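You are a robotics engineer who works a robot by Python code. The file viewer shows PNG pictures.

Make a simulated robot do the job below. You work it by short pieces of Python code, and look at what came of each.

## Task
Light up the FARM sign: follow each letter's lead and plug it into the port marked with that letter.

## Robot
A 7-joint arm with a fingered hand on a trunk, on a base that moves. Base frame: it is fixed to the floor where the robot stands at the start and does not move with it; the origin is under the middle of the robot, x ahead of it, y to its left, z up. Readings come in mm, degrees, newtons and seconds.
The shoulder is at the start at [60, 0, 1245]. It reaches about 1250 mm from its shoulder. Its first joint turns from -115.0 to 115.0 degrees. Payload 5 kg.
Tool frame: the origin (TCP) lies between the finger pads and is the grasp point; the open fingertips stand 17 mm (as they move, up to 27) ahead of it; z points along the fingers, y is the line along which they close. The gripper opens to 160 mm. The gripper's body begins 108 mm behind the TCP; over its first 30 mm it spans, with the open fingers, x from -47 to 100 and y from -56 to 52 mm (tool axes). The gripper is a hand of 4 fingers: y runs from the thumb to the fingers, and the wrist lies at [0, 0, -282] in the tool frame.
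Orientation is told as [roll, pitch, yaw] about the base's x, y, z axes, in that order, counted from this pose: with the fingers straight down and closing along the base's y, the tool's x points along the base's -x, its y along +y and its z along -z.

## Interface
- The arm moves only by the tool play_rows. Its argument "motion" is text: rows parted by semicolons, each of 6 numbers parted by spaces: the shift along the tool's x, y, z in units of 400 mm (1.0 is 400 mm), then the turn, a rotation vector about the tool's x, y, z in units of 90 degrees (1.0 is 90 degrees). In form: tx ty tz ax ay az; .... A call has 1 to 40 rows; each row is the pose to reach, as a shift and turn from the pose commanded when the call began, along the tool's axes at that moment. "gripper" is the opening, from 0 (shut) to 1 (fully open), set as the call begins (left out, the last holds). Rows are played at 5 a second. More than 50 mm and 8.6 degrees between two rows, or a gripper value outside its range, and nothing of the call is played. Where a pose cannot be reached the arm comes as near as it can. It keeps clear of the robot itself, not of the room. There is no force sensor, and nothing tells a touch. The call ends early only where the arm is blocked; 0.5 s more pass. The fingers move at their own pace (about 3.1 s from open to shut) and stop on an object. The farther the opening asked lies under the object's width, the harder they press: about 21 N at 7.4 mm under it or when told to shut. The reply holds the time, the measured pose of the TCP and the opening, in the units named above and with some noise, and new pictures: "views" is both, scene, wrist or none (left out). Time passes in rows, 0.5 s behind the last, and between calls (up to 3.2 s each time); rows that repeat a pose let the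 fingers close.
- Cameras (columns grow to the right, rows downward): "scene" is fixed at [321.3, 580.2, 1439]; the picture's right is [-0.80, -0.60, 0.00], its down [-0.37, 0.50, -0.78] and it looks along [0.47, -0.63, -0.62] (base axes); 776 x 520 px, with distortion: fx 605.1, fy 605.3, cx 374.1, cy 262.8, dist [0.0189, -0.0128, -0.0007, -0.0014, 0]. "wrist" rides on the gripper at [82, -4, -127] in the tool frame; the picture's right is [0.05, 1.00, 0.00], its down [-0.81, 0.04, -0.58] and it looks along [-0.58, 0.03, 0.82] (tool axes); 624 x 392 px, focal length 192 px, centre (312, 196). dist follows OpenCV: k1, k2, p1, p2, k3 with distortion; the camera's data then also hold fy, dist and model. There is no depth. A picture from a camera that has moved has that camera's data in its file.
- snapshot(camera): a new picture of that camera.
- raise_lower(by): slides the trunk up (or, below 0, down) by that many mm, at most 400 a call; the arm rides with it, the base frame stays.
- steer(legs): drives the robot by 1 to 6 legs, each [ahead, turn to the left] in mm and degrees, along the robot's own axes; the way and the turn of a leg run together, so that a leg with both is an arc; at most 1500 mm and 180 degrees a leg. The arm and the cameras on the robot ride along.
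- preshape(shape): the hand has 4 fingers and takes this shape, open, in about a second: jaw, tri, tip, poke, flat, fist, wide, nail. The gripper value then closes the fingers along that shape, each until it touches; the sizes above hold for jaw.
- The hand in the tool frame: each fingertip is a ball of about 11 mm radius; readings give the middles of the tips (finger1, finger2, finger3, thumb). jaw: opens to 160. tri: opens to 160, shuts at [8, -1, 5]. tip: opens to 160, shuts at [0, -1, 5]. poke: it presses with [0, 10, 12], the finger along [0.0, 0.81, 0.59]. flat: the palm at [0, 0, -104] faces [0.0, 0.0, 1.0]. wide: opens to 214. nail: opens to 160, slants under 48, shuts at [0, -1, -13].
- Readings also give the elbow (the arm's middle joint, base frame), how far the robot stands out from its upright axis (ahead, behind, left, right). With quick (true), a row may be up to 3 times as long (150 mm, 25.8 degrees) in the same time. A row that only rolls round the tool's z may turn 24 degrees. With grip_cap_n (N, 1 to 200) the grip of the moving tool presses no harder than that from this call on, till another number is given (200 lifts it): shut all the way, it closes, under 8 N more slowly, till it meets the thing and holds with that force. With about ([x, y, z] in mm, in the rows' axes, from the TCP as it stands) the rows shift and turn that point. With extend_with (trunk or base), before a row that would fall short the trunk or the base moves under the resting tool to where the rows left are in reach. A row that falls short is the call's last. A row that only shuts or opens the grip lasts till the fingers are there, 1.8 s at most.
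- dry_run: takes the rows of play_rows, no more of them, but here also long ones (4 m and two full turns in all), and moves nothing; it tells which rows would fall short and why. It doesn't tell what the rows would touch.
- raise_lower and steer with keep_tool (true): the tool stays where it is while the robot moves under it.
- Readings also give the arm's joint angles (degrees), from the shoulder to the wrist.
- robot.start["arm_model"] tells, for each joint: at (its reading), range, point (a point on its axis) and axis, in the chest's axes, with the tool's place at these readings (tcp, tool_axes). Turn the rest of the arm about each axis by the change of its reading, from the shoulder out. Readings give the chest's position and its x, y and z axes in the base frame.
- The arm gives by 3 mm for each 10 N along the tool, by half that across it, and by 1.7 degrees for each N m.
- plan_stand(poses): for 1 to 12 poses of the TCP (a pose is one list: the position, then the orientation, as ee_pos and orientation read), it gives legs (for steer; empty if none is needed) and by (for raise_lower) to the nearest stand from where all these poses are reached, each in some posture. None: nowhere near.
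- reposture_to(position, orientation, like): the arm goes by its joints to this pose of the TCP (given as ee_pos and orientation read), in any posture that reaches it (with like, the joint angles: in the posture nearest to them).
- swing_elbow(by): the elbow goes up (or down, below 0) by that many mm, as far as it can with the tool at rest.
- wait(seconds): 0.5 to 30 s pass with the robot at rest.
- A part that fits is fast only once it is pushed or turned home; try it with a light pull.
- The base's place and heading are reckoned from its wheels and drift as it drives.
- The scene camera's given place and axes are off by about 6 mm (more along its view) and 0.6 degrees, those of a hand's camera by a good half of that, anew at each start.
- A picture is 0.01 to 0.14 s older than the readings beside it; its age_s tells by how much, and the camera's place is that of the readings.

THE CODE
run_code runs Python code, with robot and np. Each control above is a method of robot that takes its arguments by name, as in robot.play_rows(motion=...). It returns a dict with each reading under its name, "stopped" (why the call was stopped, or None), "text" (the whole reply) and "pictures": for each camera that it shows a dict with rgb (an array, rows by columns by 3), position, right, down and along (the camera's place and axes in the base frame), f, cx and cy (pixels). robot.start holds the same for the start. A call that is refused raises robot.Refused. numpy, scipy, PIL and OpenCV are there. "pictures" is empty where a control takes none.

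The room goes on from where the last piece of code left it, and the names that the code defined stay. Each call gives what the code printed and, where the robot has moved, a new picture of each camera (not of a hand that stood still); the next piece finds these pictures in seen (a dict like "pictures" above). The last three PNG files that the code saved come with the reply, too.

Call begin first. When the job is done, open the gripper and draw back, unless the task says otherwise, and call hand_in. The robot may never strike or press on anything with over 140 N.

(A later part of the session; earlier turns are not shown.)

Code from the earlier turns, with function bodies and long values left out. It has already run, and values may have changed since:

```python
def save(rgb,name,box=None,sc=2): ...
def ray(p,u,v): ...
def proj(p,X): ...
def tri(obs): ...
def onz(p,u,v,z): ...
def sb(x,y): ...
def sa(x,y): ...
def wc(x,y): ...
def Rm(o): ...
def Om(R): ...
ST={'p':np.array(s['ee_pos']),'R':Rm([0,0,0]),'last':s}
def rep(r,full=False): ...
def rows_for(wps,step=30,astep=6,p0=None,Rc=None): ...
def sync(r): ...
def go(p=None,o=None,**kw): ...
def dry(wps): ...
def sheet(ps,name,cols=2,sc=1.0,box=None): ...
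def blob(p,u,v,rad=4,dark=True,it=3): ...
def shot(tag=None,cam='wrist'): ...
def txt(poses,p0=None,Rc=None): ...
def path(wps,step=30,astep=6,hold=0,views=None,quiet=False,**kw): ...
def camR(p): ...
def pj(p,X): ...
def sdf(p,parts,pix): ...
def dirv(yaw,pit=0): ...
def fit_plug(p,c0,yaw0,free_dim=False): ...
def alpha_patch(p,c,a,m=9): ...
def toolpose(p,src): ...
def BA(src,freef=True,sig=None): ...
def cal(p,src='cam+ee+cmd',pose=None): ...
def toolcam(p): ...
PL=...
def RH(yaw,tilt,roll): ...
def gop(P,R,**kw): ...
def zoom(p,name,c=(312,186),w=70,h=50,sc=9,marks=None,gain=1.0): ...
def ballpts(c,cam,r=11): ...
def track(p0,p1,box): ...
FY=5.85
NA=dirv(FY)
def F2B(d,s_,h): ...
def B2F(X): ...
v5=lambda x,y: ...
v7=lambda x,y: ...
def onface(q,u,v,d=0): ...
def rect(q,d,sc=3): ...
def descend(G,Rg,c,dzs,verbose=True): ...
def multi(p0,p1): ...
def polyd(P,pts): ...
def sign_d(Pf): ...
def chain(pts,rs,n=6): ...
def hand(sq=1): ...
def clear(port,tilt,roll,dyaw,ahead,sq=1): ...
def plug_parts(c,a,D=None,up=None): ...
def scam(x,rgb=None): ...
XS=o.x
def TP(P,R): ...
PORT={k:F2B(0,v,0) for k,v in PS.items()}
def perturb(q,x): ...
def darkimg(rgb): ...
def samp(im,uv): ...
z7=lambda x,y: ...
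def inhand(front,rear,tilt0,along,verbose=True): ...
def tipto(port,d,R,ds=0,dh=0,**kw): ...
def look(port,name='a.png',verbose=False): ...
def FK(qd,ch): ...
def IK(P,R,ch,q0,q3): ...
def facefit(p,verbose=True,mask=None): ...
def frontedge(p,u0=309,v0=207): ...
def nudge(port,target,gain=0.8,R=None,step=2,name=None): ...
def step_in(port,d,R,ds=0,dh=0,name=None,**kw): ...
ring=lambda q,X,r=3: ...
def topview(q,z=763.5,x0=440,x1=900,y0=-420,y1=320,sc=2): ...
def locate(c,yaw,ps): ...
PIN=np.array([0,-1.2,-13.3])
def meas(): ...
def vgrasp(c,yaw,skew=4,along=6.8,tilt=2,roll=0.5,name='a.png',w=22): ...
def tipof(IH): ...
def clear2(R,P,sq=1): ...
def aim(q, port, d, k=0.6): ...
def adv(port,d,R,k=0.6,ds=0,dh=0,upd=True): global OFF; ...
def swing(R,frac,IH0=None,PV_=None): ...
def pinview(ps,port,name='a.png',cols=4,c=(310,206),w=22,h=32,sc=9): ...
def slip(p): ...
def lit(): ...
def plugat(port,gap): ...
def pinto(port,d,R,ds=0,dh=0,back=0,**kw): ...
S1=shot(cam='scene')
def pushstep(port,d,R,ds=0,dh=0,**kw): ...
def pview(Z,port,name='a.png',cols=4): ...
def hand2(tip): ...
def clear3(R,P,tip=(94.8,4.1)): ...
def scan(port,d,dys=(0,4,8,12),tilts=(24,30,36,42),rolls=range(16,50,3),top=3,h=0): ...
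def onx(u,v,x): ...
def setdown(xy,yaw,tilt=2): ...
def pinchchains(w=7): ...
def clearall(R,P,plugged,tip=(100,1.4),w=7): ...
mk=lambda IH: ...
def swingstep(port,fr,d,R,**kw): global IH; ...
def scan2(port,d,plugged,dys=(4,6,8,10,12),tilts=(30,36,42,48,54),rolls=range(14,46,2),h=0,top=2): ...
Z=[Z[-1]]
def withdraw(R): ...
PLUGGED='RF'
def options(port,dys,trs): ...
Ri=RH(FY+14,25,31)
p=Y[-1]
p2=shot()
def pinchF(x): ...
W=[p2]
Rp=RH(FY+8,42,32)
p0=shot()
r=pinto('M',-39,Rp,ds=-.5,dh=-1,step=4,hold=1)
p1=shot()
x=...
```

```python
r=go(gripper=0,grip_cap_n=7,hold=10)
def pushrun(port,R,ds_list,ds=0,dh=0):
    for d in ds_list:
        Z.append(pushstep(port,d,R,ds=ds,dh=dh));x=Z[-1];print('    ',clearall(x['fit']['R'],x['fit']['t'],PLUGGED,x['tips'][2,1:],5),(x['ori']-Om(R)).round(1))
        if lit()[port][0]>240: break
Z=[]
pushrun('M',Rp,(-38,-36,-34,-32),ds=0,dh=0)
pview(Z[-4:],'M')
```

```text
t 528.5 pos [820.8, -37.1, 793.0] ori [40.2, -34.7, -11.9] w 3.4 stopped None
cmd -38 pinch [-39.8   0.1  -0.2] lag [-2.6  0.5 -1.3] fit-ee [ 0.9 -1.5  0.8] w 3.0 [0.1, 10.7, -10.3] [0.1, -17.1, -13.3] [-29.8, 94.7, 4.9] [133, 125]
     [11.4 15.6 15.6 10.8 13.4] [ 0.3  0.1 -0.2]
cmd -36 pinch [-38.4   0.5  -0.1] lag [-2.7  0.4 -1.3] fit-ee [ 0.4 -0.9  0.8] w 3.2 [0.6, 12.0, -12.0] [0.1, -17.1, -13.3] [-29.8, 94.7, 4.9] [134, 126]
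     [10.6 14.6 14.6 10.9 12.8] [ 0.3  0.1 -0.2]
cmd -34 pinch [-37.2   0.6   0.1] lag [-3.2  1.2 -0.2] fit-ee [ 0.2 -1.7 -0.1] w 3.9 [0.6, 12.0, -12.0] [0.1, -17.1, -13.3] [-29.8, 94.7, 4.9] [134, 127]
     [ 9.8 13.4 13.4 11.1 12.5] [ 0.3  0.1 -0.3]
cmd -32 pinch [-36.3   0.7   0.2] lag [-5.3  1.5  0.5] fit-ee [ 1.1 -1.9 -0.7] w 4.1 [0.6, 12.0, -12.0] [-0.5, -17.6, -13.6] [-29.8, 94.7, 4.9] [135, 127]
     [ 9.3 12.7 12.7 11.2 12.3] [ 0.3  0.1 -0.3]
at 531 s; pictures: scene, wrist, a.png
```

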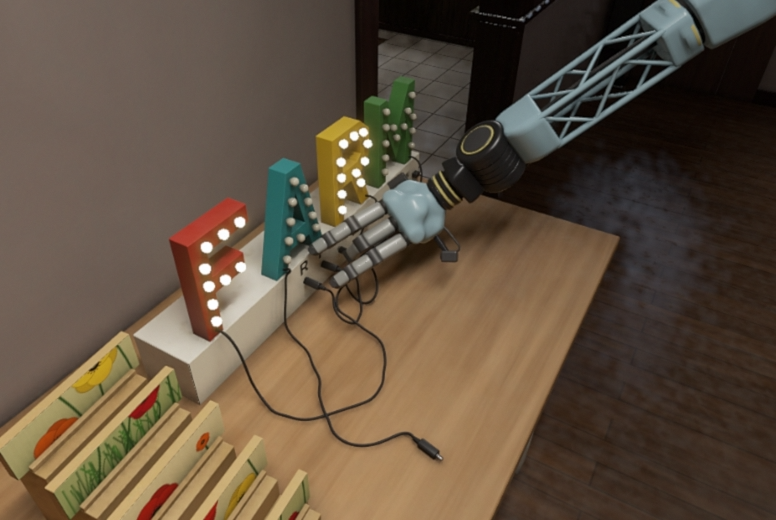

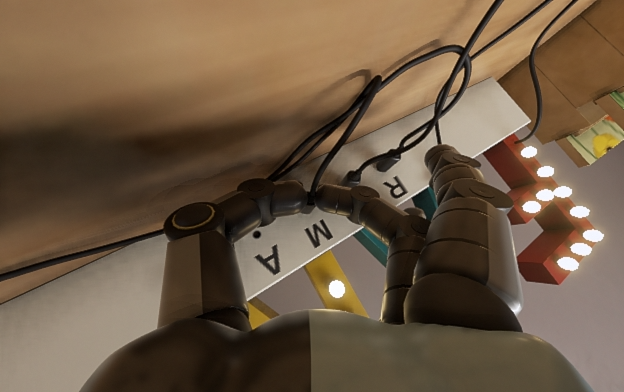

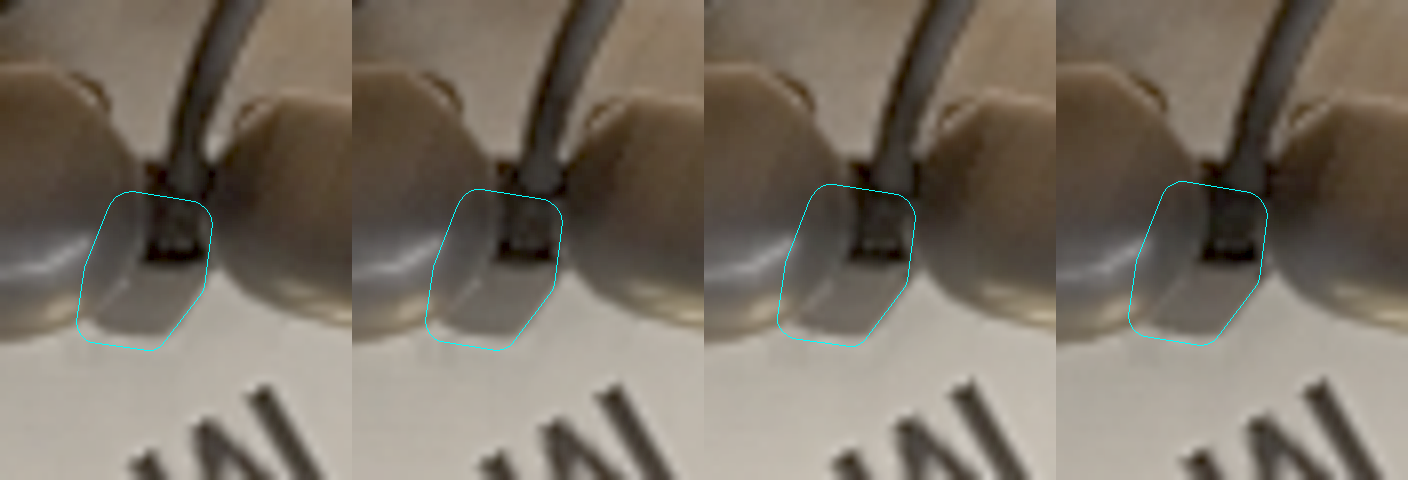

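```python
pushrun('M',Rp,(-32,-30.5,-29,-27.5),ds=-1.2,dh=0)
pview(Z[-4:],'M')
```

```text
cmd -32 pinch [-35.   -0.1   0.4] lag [-3.8  0.6 -0.5] fit-ee [ 0.9 -0.5  0.5] w 4.0 [0.6, 12.0, -12.0] [-0.5, -17.6, -13.6] [-29.8, 94.7, 4.9] [135, 125]
     [ 8.7 11.3 11.5 11.4 12.8] [ 0.3  0.1 -0.4]
cmd -30.5 pinch [-33.9  -0.6   0.7] lag [-4.   0.4  1.2] fit-ee [ 0.7 -1.  -0.8] w 4.0 [0.6, 12.0, -12.0] [-0.5, -17.6, -13.6] [-29.8, 94.7, 4.9] [252, 252]
     [ 8.5 10.1 10.4 11.7 13.2] [ 0.3  0.1 -0.3]
at 532 s; pictures: scene, wrist, a.png
```

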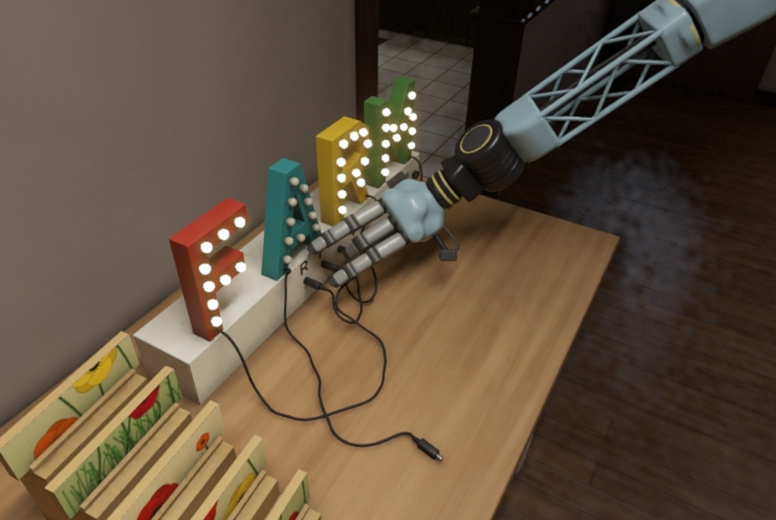

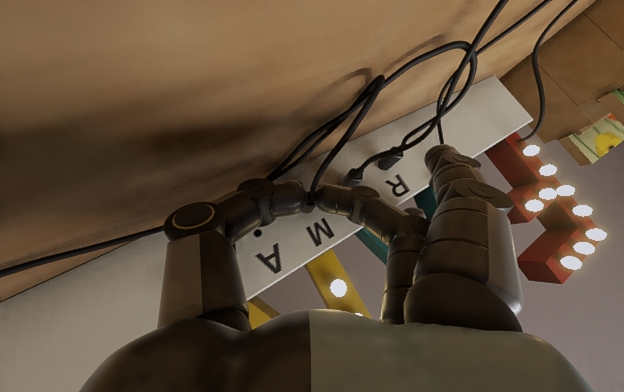

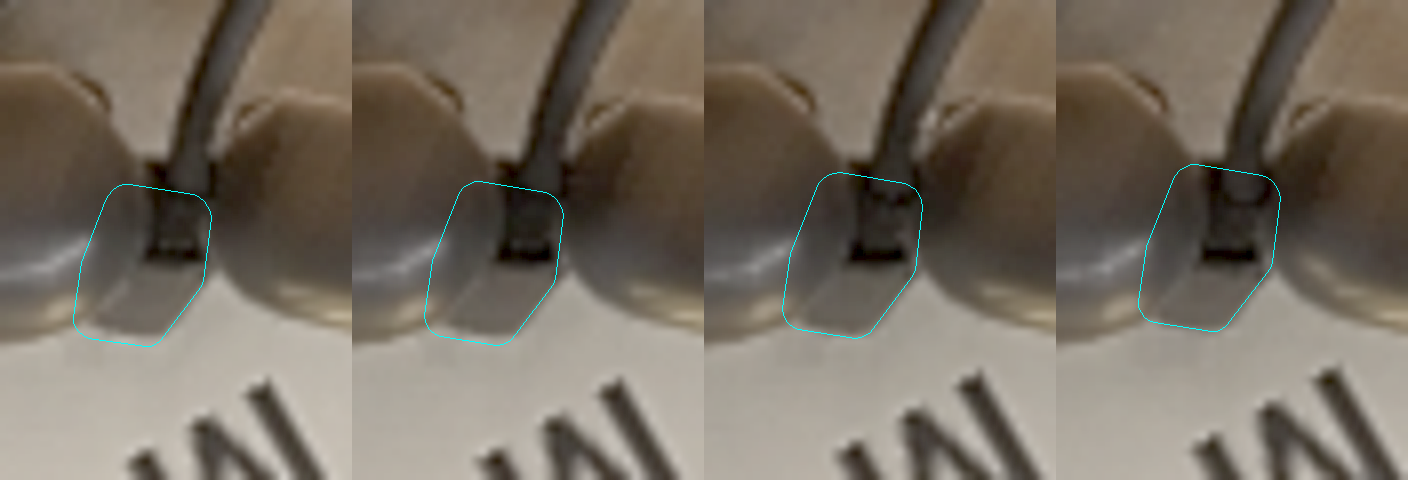

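```python
Z=[Z[-1]]
for d in (-29,-27.5,-26.5,-31,-34.5):
    Z.append(pushstep('M',d,Rp,ds=-1,dh=-.2))
r=pinto('M',-32.5,Rp,ds=-1,dh=-.2,step=2,hold=1,quiet=True)
r=go(gripper=26/160,hold=5);p=shot();p['fit']=facefit(p);Z.append(p)
pview(Z,'M',cols=4);print(lit())
S2=shot(cam='scene');print(track(S1,S2,(135,330,200,400)))
```

```text
cmd -29 pinch [-32.4  -0.6   0.4] lag [-3.2  1.4  0.8] fit-ee [-0.1 -2.1 -0.5] w 4.1 [0.6, 12.0, -12.0] [0.0, -15.9, -13.4] [-29.8, 94.7, 4.9] [252, 253]
cmd -27.5 pinch [-31.9  -0.7   0.1] lag [-4.3  1.3  0.5] fit-ee [ 0.  -2.1 -0.5] w 4.5 [0.6, 12.0, -12.0] [0.0, -15.9, -13.4] [-29.8, 94.7, 4.9] [252, 252]
cmd -26.5 pinch [-31.9  -0.8   0.4] lag [-4.9  0.1  0.8] fit-ee [-0.4 -1.1 -0.5] w 4.5 [0.6, 12.0, -12.0] [0.0, -15.9, -13.4] [-29.8, 94.7, 4.9] [252, 252]
cmd -31 pinch [-32.6  -0.9   0.5] lag [-1.4 -0.5  0.2] fit-ee [-0.1 -0.6  0.2] w 4.2 [0.6, 12.0, -12.0] [0.0, -15.9, -13.4] [-29.8, 94.7, 4.9] [252, 252]
cmd -34.5 pinch [-33.7  -0.8   0.5] lag [ 2.3 -0.5 -1. ] fit-ee [-1.4 -0.5  1.3] w 3.7 [0.6, 12.0, -12.0] [-0.2, -16.1, -12.8] [-29.8, 94.7, 4.9] [252, 252]
t 538.0 pos [828.5, -37.3, 794.7] ori [40.2, -34.6, -11.9] w 24.8 stopped None
facefit [ 0.02 -1.06 -0.09 -0.    0.03 -0.01] n 4646 rms 0.054
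{'F': [252, 252, 252], 'A': [169, 153], 'R': [252, 252, 252], 'M': [251, 252]}
[0. 0.]
at 538 s; pictures: scene, wrist, a.png
```

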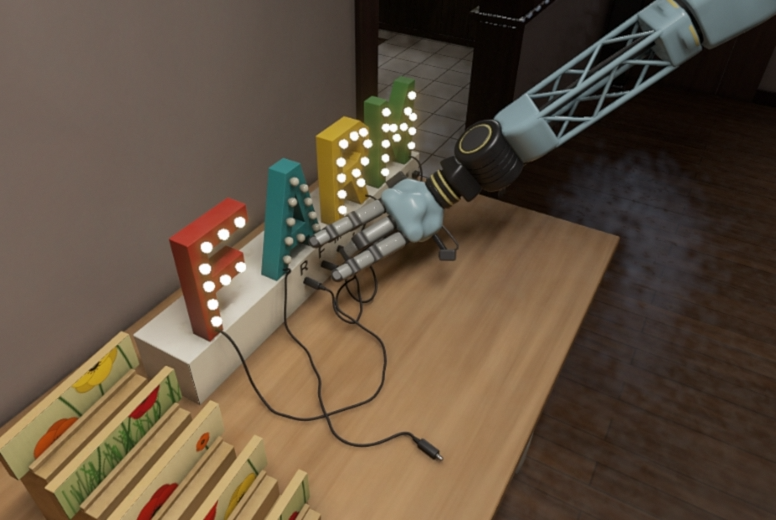

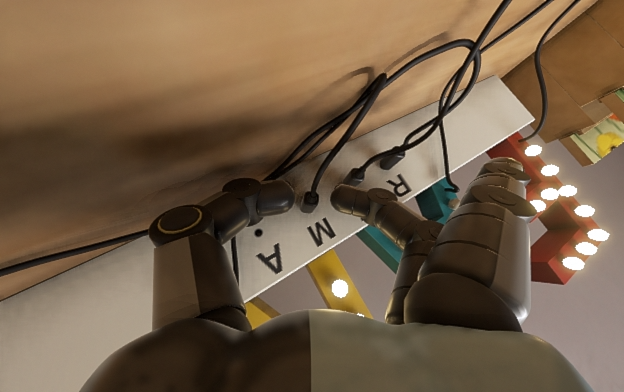

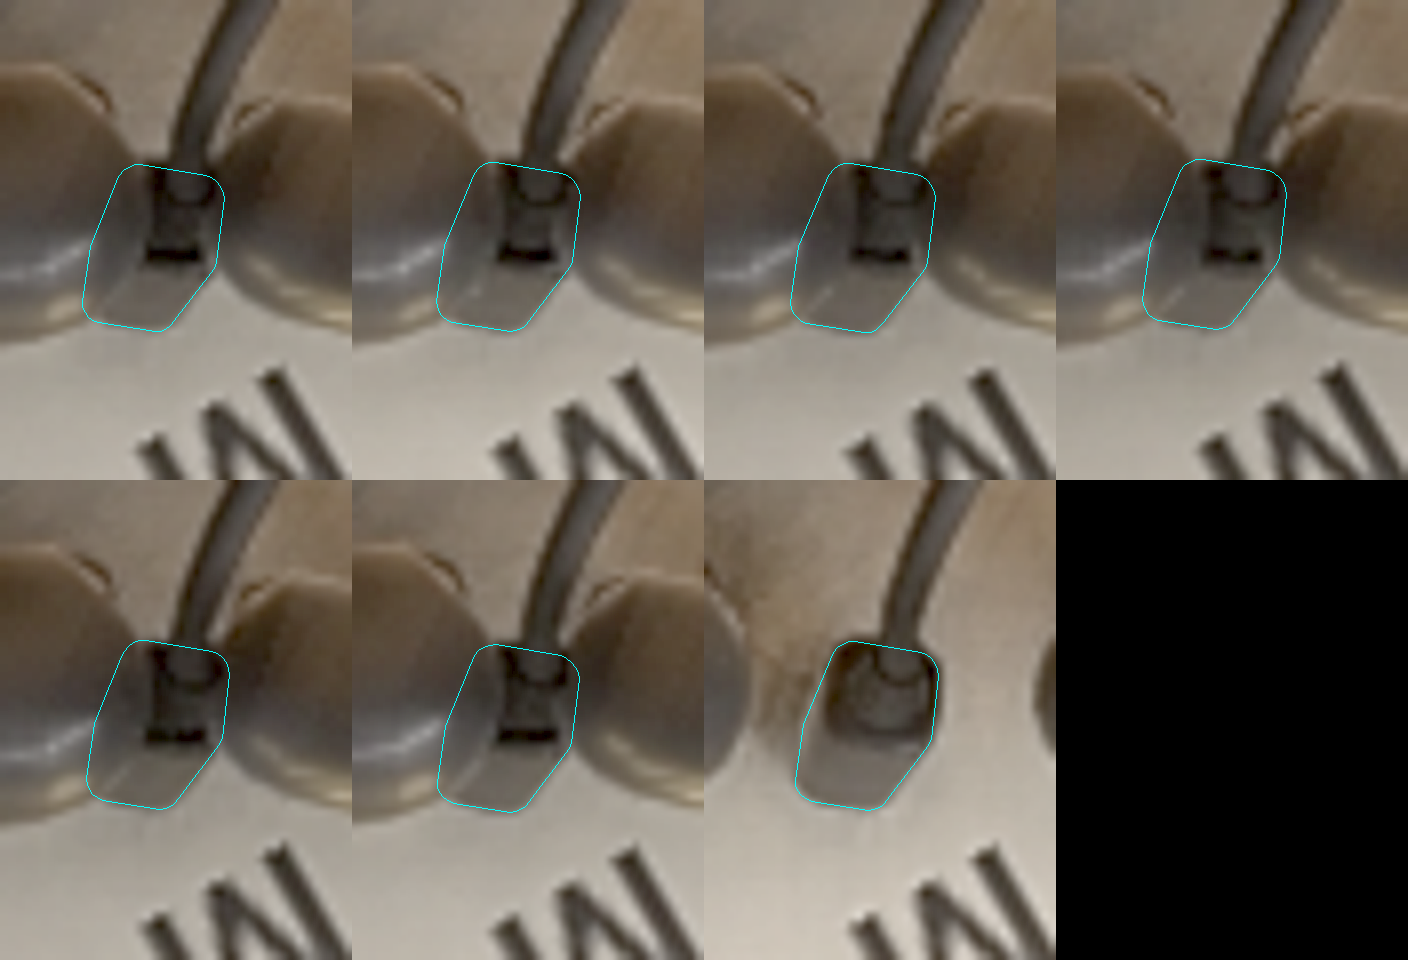

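```python
withdraw(Rp)
r=go([640,0,900],RH(-60,0,0),step=30,astep=8,gripper=30/160,quiet=True)
r=go([560,60,880],RH(-178,2,2),step=25,astep=8,hold=1)
ps=shot(cam='scene');p=shot();save(topview(scam(XS,ps['rgb'])),'b.png',sc=.8)
PL['A']=locate(np.array([533,181,767.]),174,[ps,p]);print(PL['A'],lit())
```

```text
t 542.2 pos [765.5, -48.4, 891.3] ori [10.6, -14.7, 2.8] w 32.6 stopped None
t 548.8 pos [559.5, 59.8, 878.0] ori [2.0, -2.1, -178.2] w 30.1 stopped None
    [533.46 178.29 767.  ] 173.1 0.115
    [534.78 178.93 767.  ] 172.3 0.128
(array([534.05, 178.58, 767.  ]), 172.7570447809254) {'F': [253, 253, 252], 'A': [168, 153], 'R': [252, 252, 252], 'M': [251, 253]}
at 549 s; pictures: scene, wrist, b.png
```

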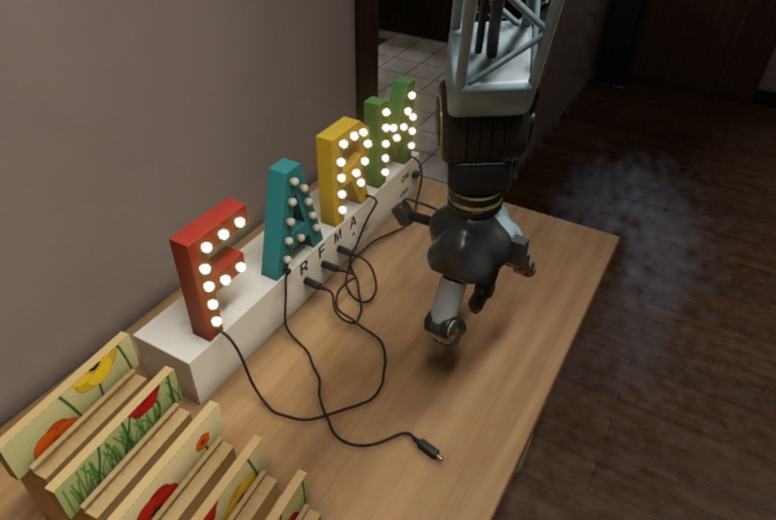

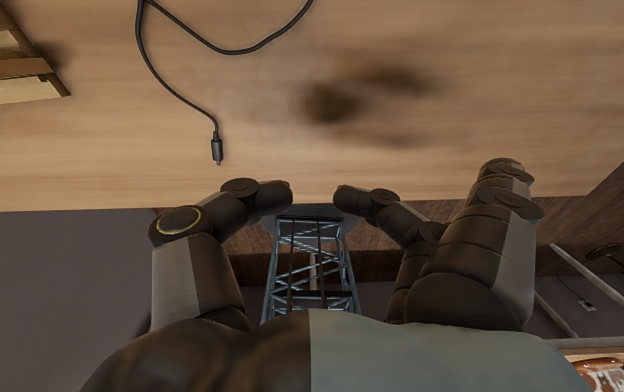

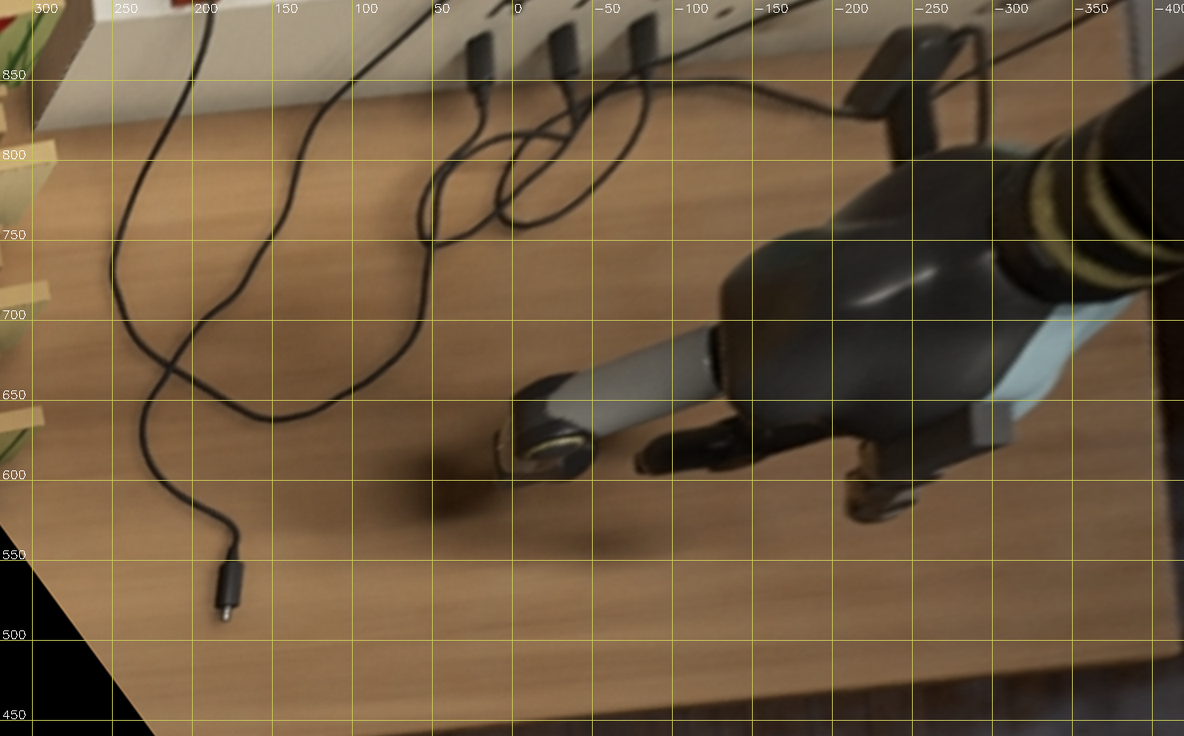

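```python
print(onz(cal(p),70,95,761.5),onz(cal(p),15,30,761.5))
c,y=PL['A'];y-=360
r=gop(c+[0,0,45]-7.5*dirv(y),RH(y+5,2,2),step=20,astep=8,hold=2,gripper=26/160);print(r['joint angles'],r['elbow'])
p=shot();PL['A']=locate(c,y,[p]);c,y=PL['A'];zoom(p,'a.png',c=(312,175),w=50,h=35,sc=8,gain=1.6,marks=[pj(cal(p),P) for P in plug_parts(c,dirv(y))[:2]])
```

```text
[585.16 328.41 761.5 ] [638.97 342.2  761.5 ]
t 551.1 pos [538.8, 173.8, 798.4] ori [1.8, -2.1, 177.6] w 25.4 stopped None
[-44.7, 63.4, -27.1, 117.7, 79.7, 24.0, 44.2] [402.4, 312.7, 1497.5]
    [533.3  178.86 767.  ] -186.3 0.176
at 551 s; pictures: scene, wrist, a.png
```

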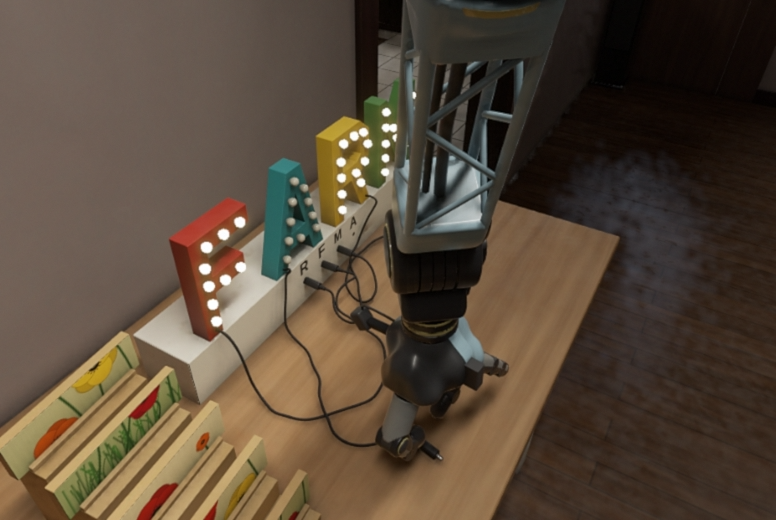

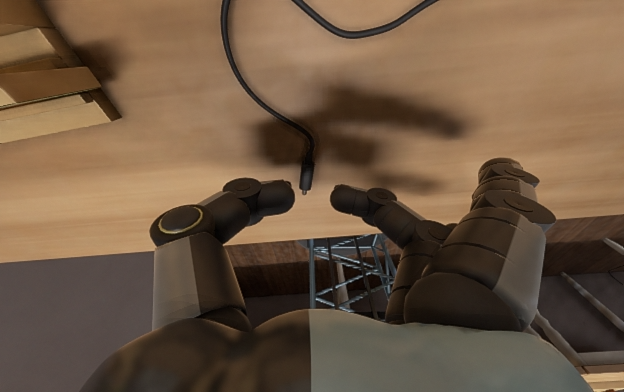

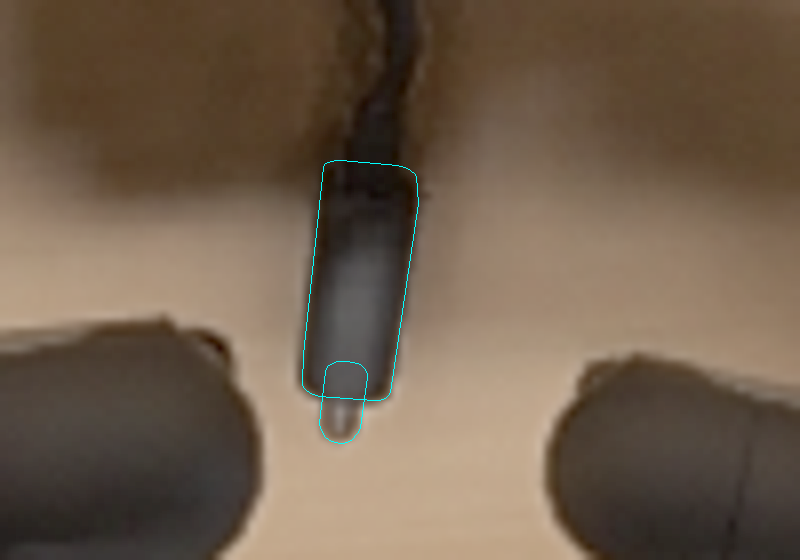

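```python
print(ST['p'],r['ee_pos'])
c=np.array([533.3,178.8,767]);y=-186.5
Rg=RH(y+5,2,.5);G=c-7.3*dirv(y)+[0,0,6]
r=gop(G+[0,0,14],Rg,step=10,hold=2,gripper=22/160);print(ST['p'])
p=shot();q=cal(p);print(fit_plug(q,c,y)[:3],q['t']+q['R']@PIN,G)
zoom(p,'a.png',c=(312,192),w=50,h=35,sc=8,gain=1.8,marks=[pj(q,P) for P in plug_parts(c,dirv(y))[:2]])
```

```text
[540.97 175.99 798.76] [538.8, 173.8, 798.4]
t 552.4 pos [539.4, 178.1, 774.2] ori [0.5, -2.0, 178.5] w 22.8 stopped None
[540.05 176.67 773.72]
(array([533.21, 178.7 , 767.  ]), -186.49088955141164, 0.19260244441692562) [539.83 178.3  787.08] [540.55 177.97 773.  ]
at 552 s; pictures: scene, wrist, a.png
```

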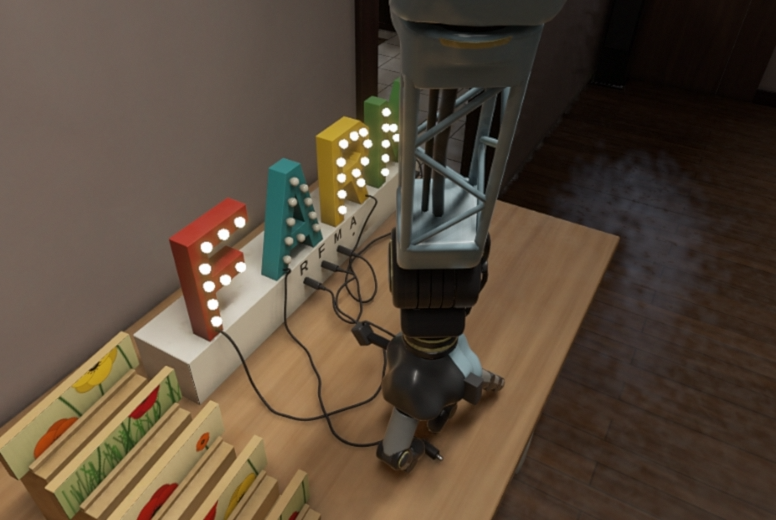

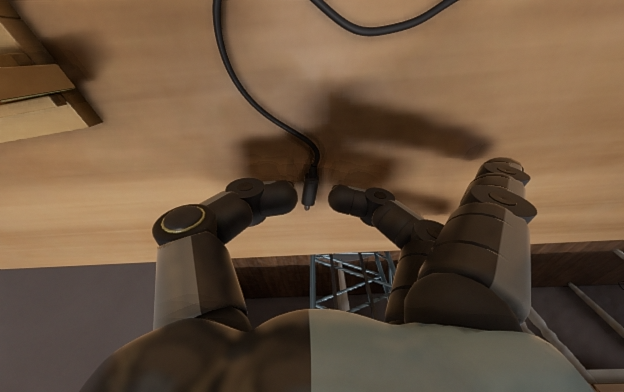

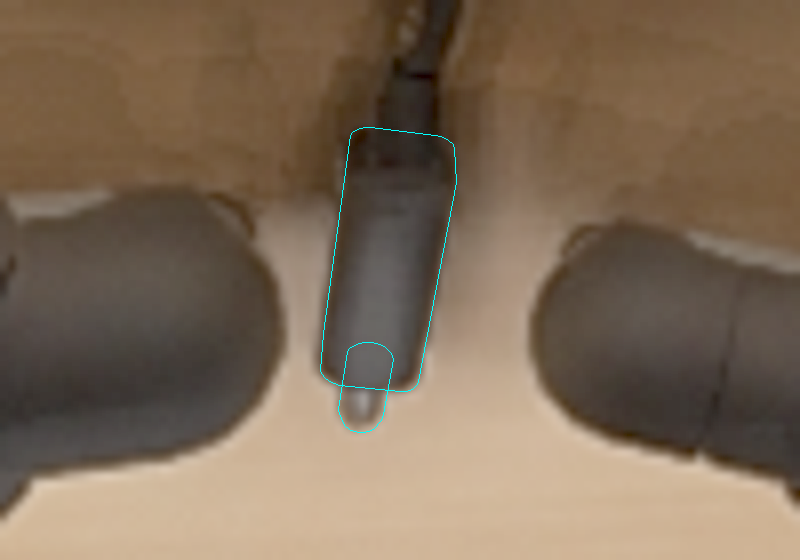

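```python
g=vgrasp(c,y,skew=5,along=8.2,roll=.5)
```

```text
refit (array([533.29, 178.4 , 767.  ]), -186.44691497739834, 0.19995035121167443)
t 555.3 pos [542.2, 174.1, 758.9] ori [0.3, -1.9, 178.4] w 23.1 stopped None
t 557.8 pos [541.3, 172.9, 758.8] ori [1.9, -1.7, 178.4] w 8.7 stopped None
t 560.3 pos [540.6, 177.2, 786.4] ori [5.0, -2.1, 178.3] w 8.7 stopped None
[[30.2, 101.1, 1.8], [0.0, 12.2, -11.7], [-30.9, 100.1, 3.0], [0.7, -17.1, -13.8]]
at 560 s; pictures: scene, wrist, a.png
```

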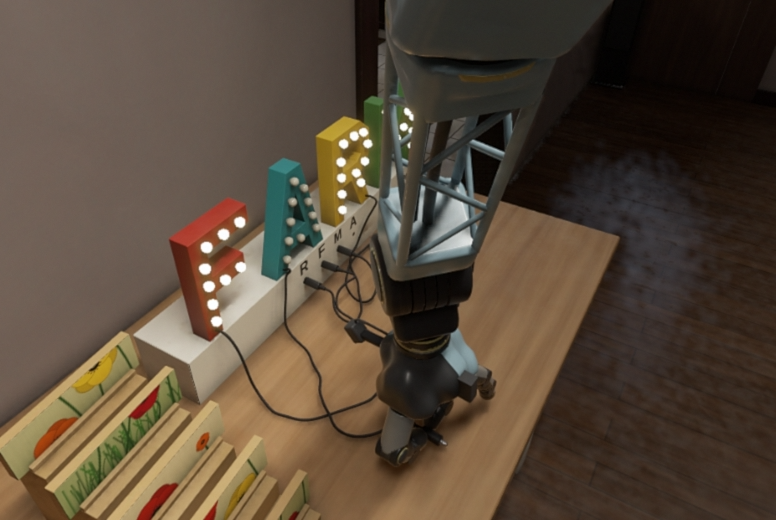

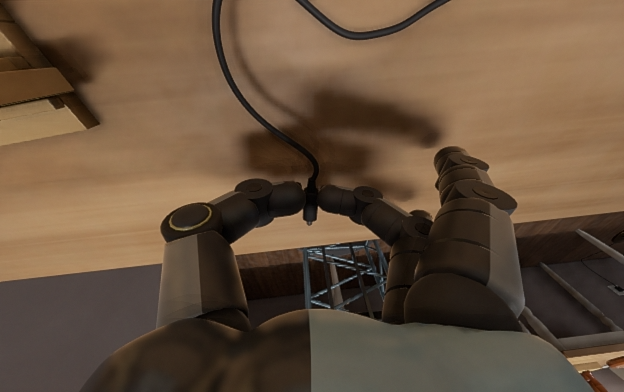

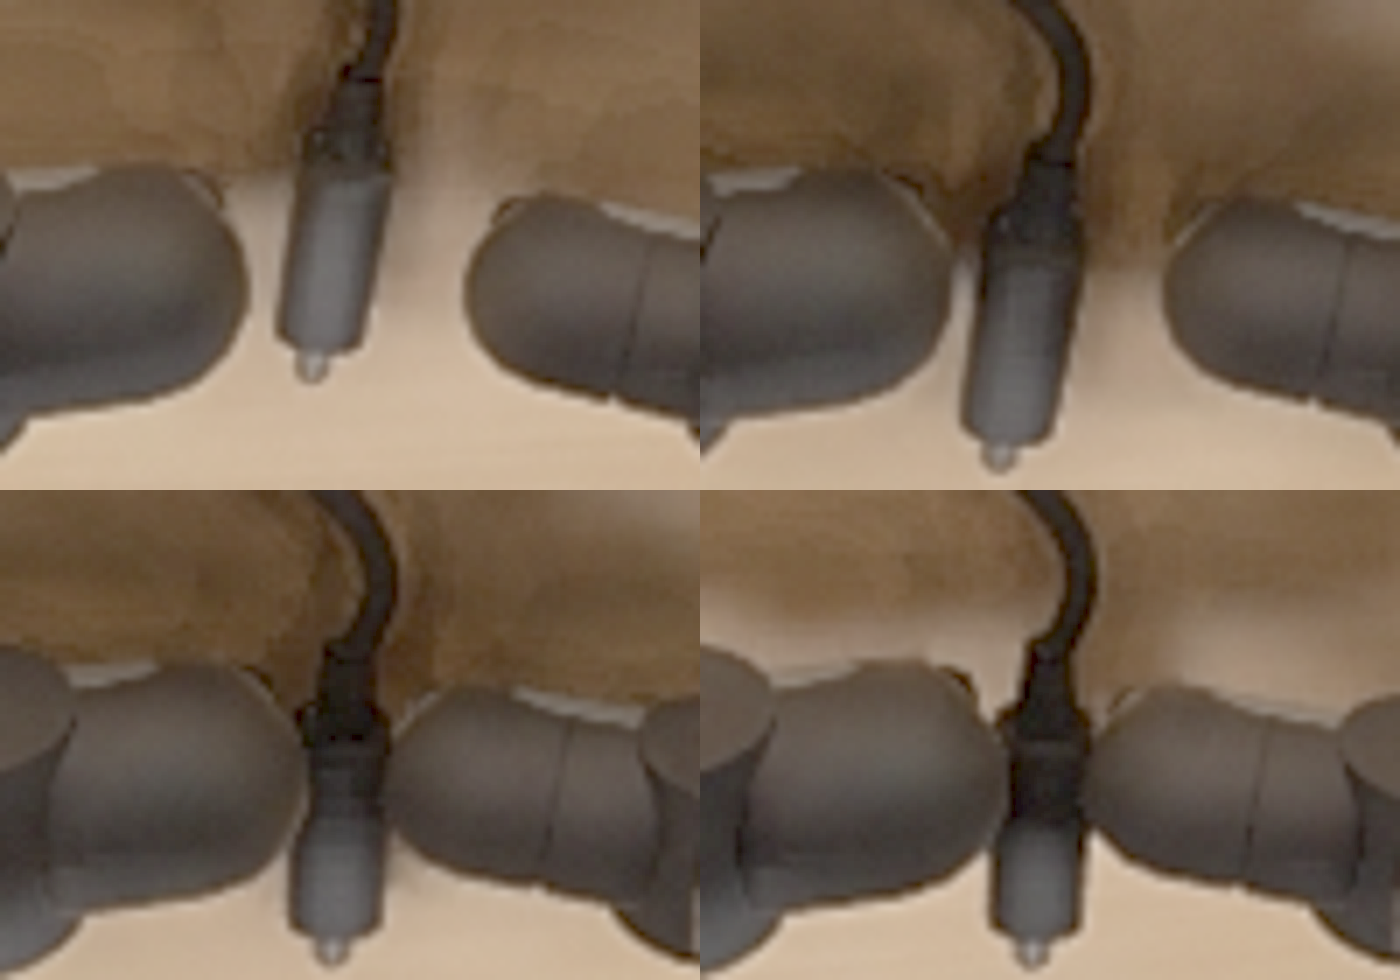

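```python
r=path([TP([545,165,825],RH(-175,2,5)),TP([560,120,845],RH(-135,2,5)),TP([590,50,850],RH(-90,2,5)),TP([640,-30,850],RH(-50,2,6)),TP([700,-90,845],RH(-10,2,10)),TP([760,-112,832],RH(15,10,20))],step=14,astep=6,hold=2)
print(r['joint angles'],r['elbow'],r['joints allow a turn about the tool\'s z of'])
p=shot();ps=shot(cam='scene');save(topview(scam(XS,ps['rgb'])),'b.png',sc=.8)
IH=inhand(z7(335,446),z7(347,263),2,9.7);print(IH[0].round(1),IH[1].round(3))
print(frontedge(g[2],309.4,220),frontedge(p,309.4,220),lit())
sheet([zoom(x,None,c=(310,202),w=20,h=28,sc=14,gain=1.6,marks=m) for x,m in ((g[2],mk(IH)),(p,None),(p,mk(IH)))],'a.png',cols=3)
```

```text
t 569.7 pos [759.9, -103.6, 819.5] ori [20.5, -9.7, 11.3] w 8.2 stopped None
[35.7, 69.5, 26.5, 89.4, -5.8, 28.2, -122.6] [462.2, -262.8, 1449.0] [340.0, -90.0]
in hand: lateral 0.2, up -4.7, yaw -0.1, pitch 2.8
[-9.5 -1.  -8.2] [-1.   -0.   -0.01]
(221.3919625262151, 33.53830073904653, 58.40739527082959) (223.44246665811198, 30.261327441911686, 97.41718796737644) {'F': [252, 252, 252], 'A': [168, 153], 'R': [252, 252, 251], 'M': [252, 252]}
at 571 s; pictures: scene, wrist, b.png, a.png
```

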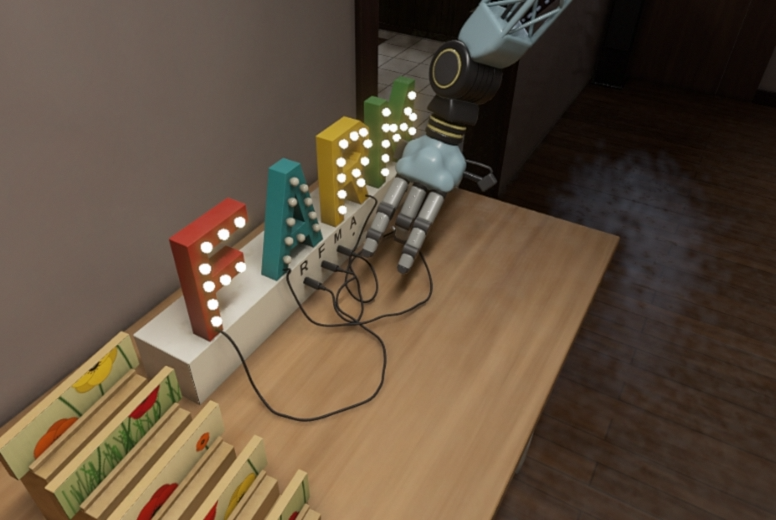

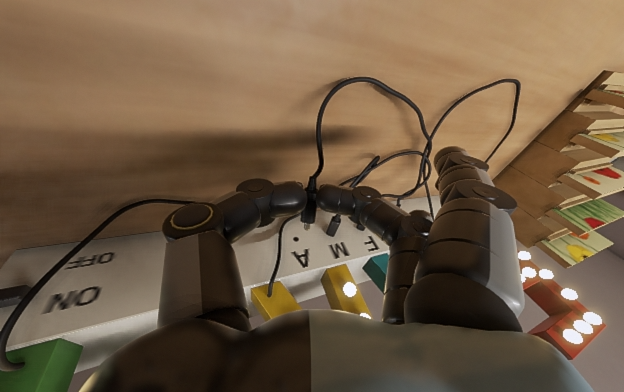

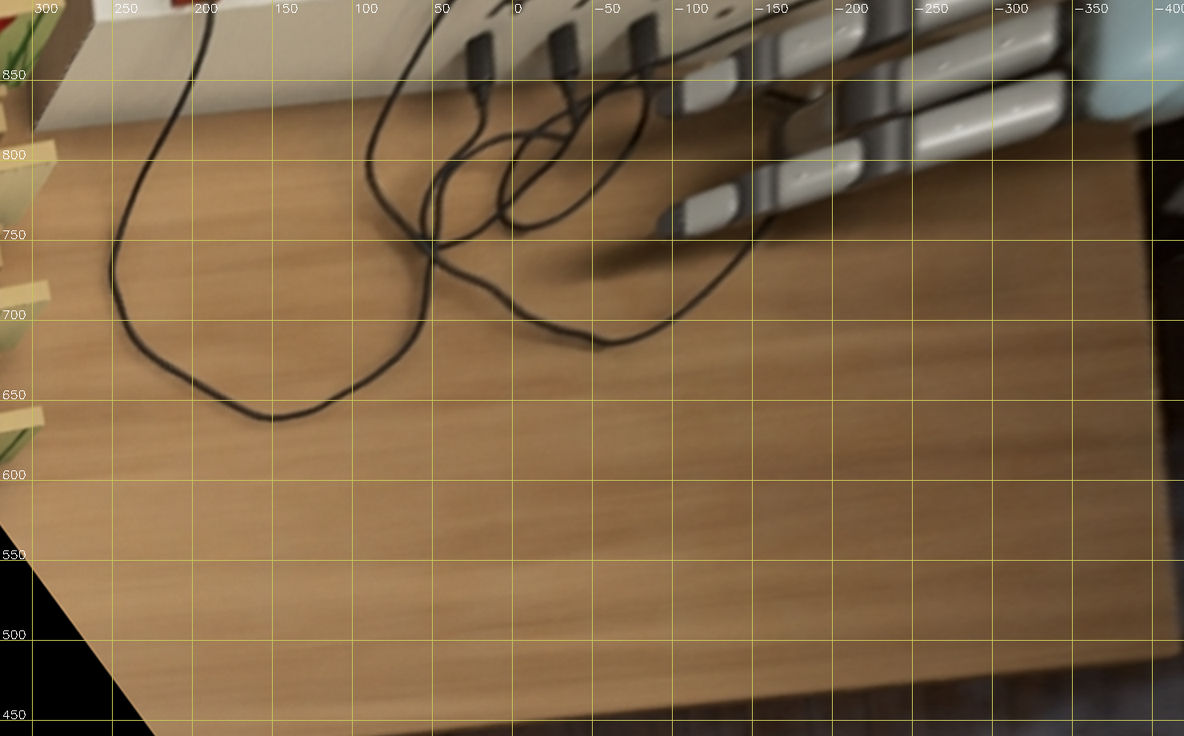

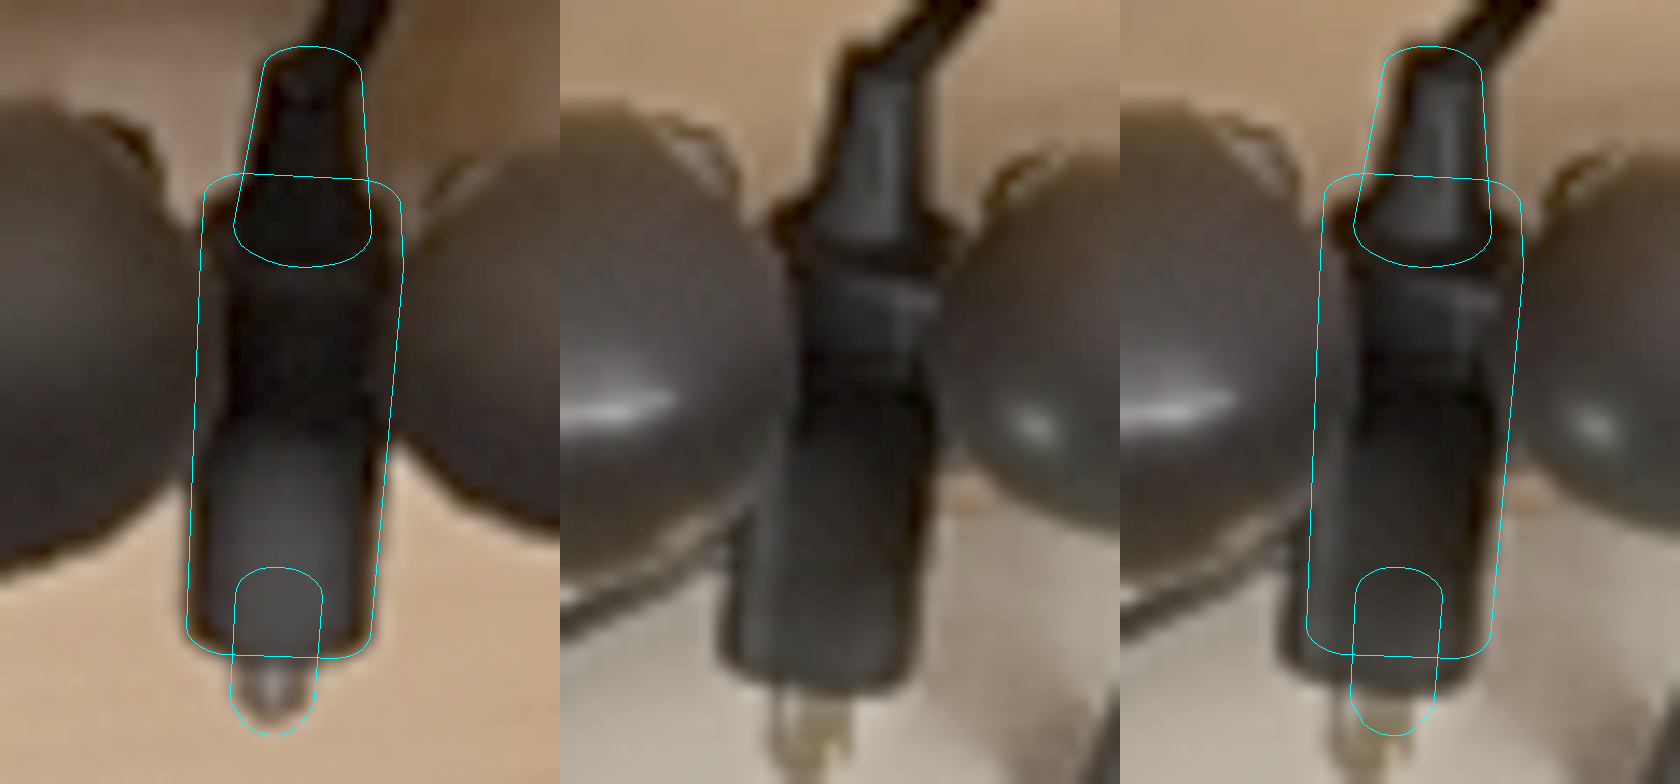

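```python
r=path([TP([735,-140,820],RH(5,2,8)),TP([722,-158,795],RH(0,2,5))],step=10,astep=5,hold=1)
p=shot()
setdown([722,-158],0)
p1=shot();ps=shot(cam='scene');save(topview(scam(XS,ps['rgb'])),'b.png',sc=.8)
sheet([zoom(x,None,c=(312,192),w=50,h=45,sc=7,gain=1.6) for x in (p,p1)],'a.png')
```

```text
t 573.5 pos [721.0, -156.1, 781.4] ori [5.0, -2.1, -0.1] w 5.9 stopped None
t 580.3 pos [722.6, -156.0, 802.6] ori [3.3, -2.0, -0.3] w 25.1 stopped None
at 580 s; pictures: scene, wrist, b.png, a.png
```

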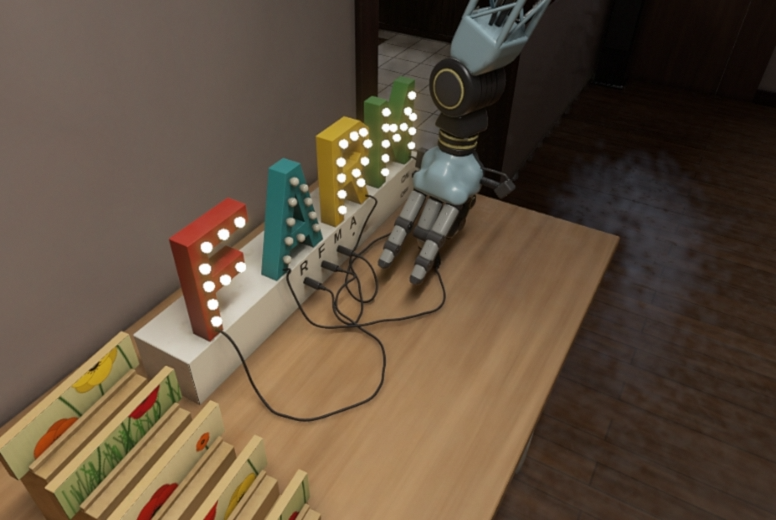

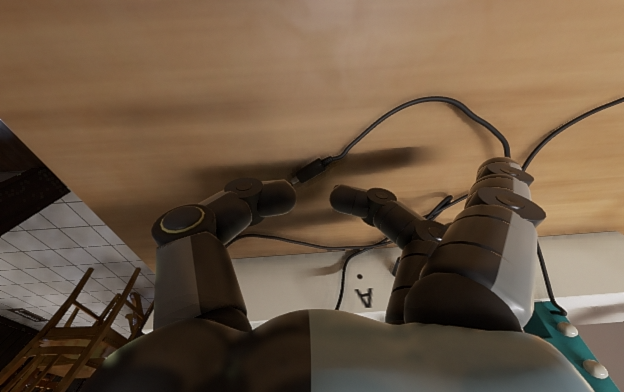

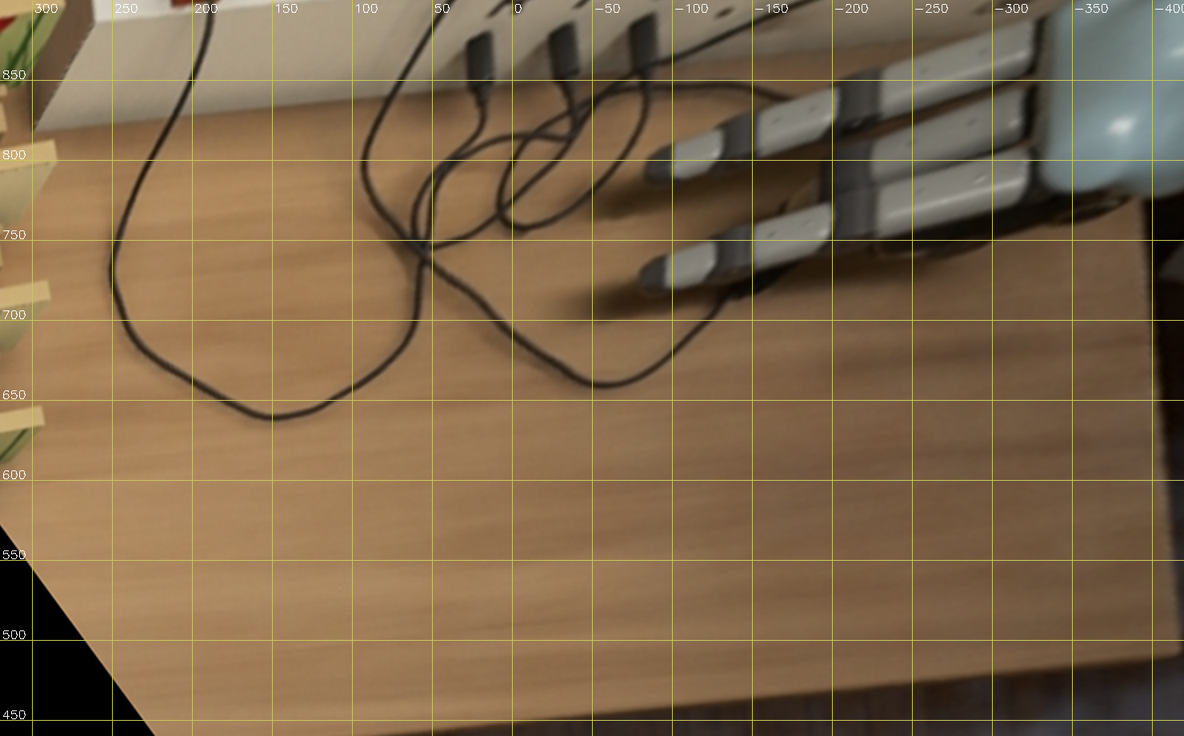

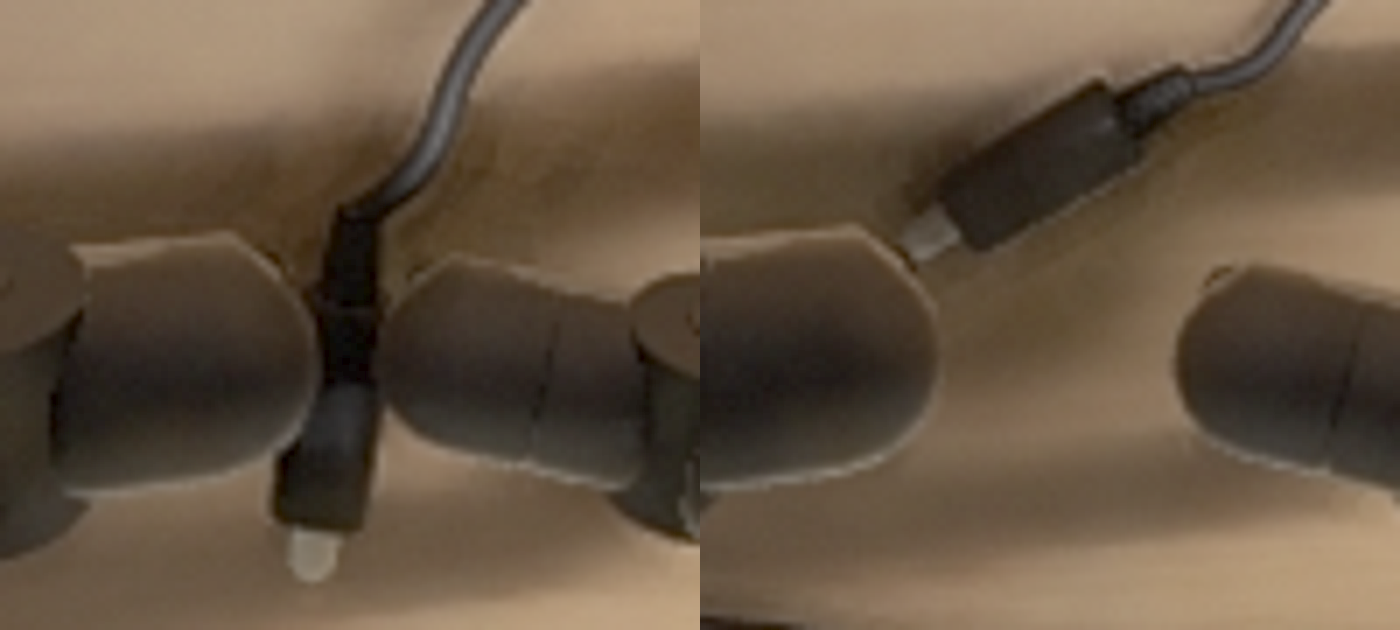

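```python
q=cal(p1);A_=onz(q,262+255/7,147+222/7,767+3);B_=onz(q,262+425/7,147+118/7,767+3);print(A_,B_)
c0=(A_+B_)/2;c0[2]=767;y0=np.degrees(np.arctan2(*(A_-B_)[1::-1]));print(c0,y0)
c,y=locate(c0,y0,[p1])
Rg=RH(y+4,2,.5);G=c-7*dirv(y)+[0,0,6]
print(clearall(Rg,G-[0,0,3]-Rg@PIN,'RFM',(125,-15),22),[B2F(G-Rg@PIN+Rg@np.array([x,125,-15])).round(0) for x in (-30,30)])
r=gop(G+[0,0,50],RH(y+4,2,3),step=12,astep=6,hold=2,gripper=26/160)
p=shot();PL['A']=locate(c,y,[p]);c,y=PL['A'];zoom(p,'a.png',c=(312,175),w=50,h=35,sc=8,gain=1.6,marks=[pj(cal(p),P) for P in plug_parts(c,dirv(y))[:2]])
```

```text
[ 733.82 -167.43  770.  ] [ 716.98 -144.94  770.  ]
[ 725.4  -156.19  767.  ] -53.16144113692458
    [ 722.65 -147.74  767.  ] -53.3 0.267
[12.8 54.9 70.7 -3.5 14.7] [array([-24., -62., -26.]), array([-58., -13., -28.])]
t 582.7 pos [720.1, -139.9, 808.9] ori [3.2, -2.2, -49.4] w 25.1 stopped None
    [ 726.17 -155.83  767.  ] -54.4 0.185
at 583 s; pictures: scene, wrist, a.png
```

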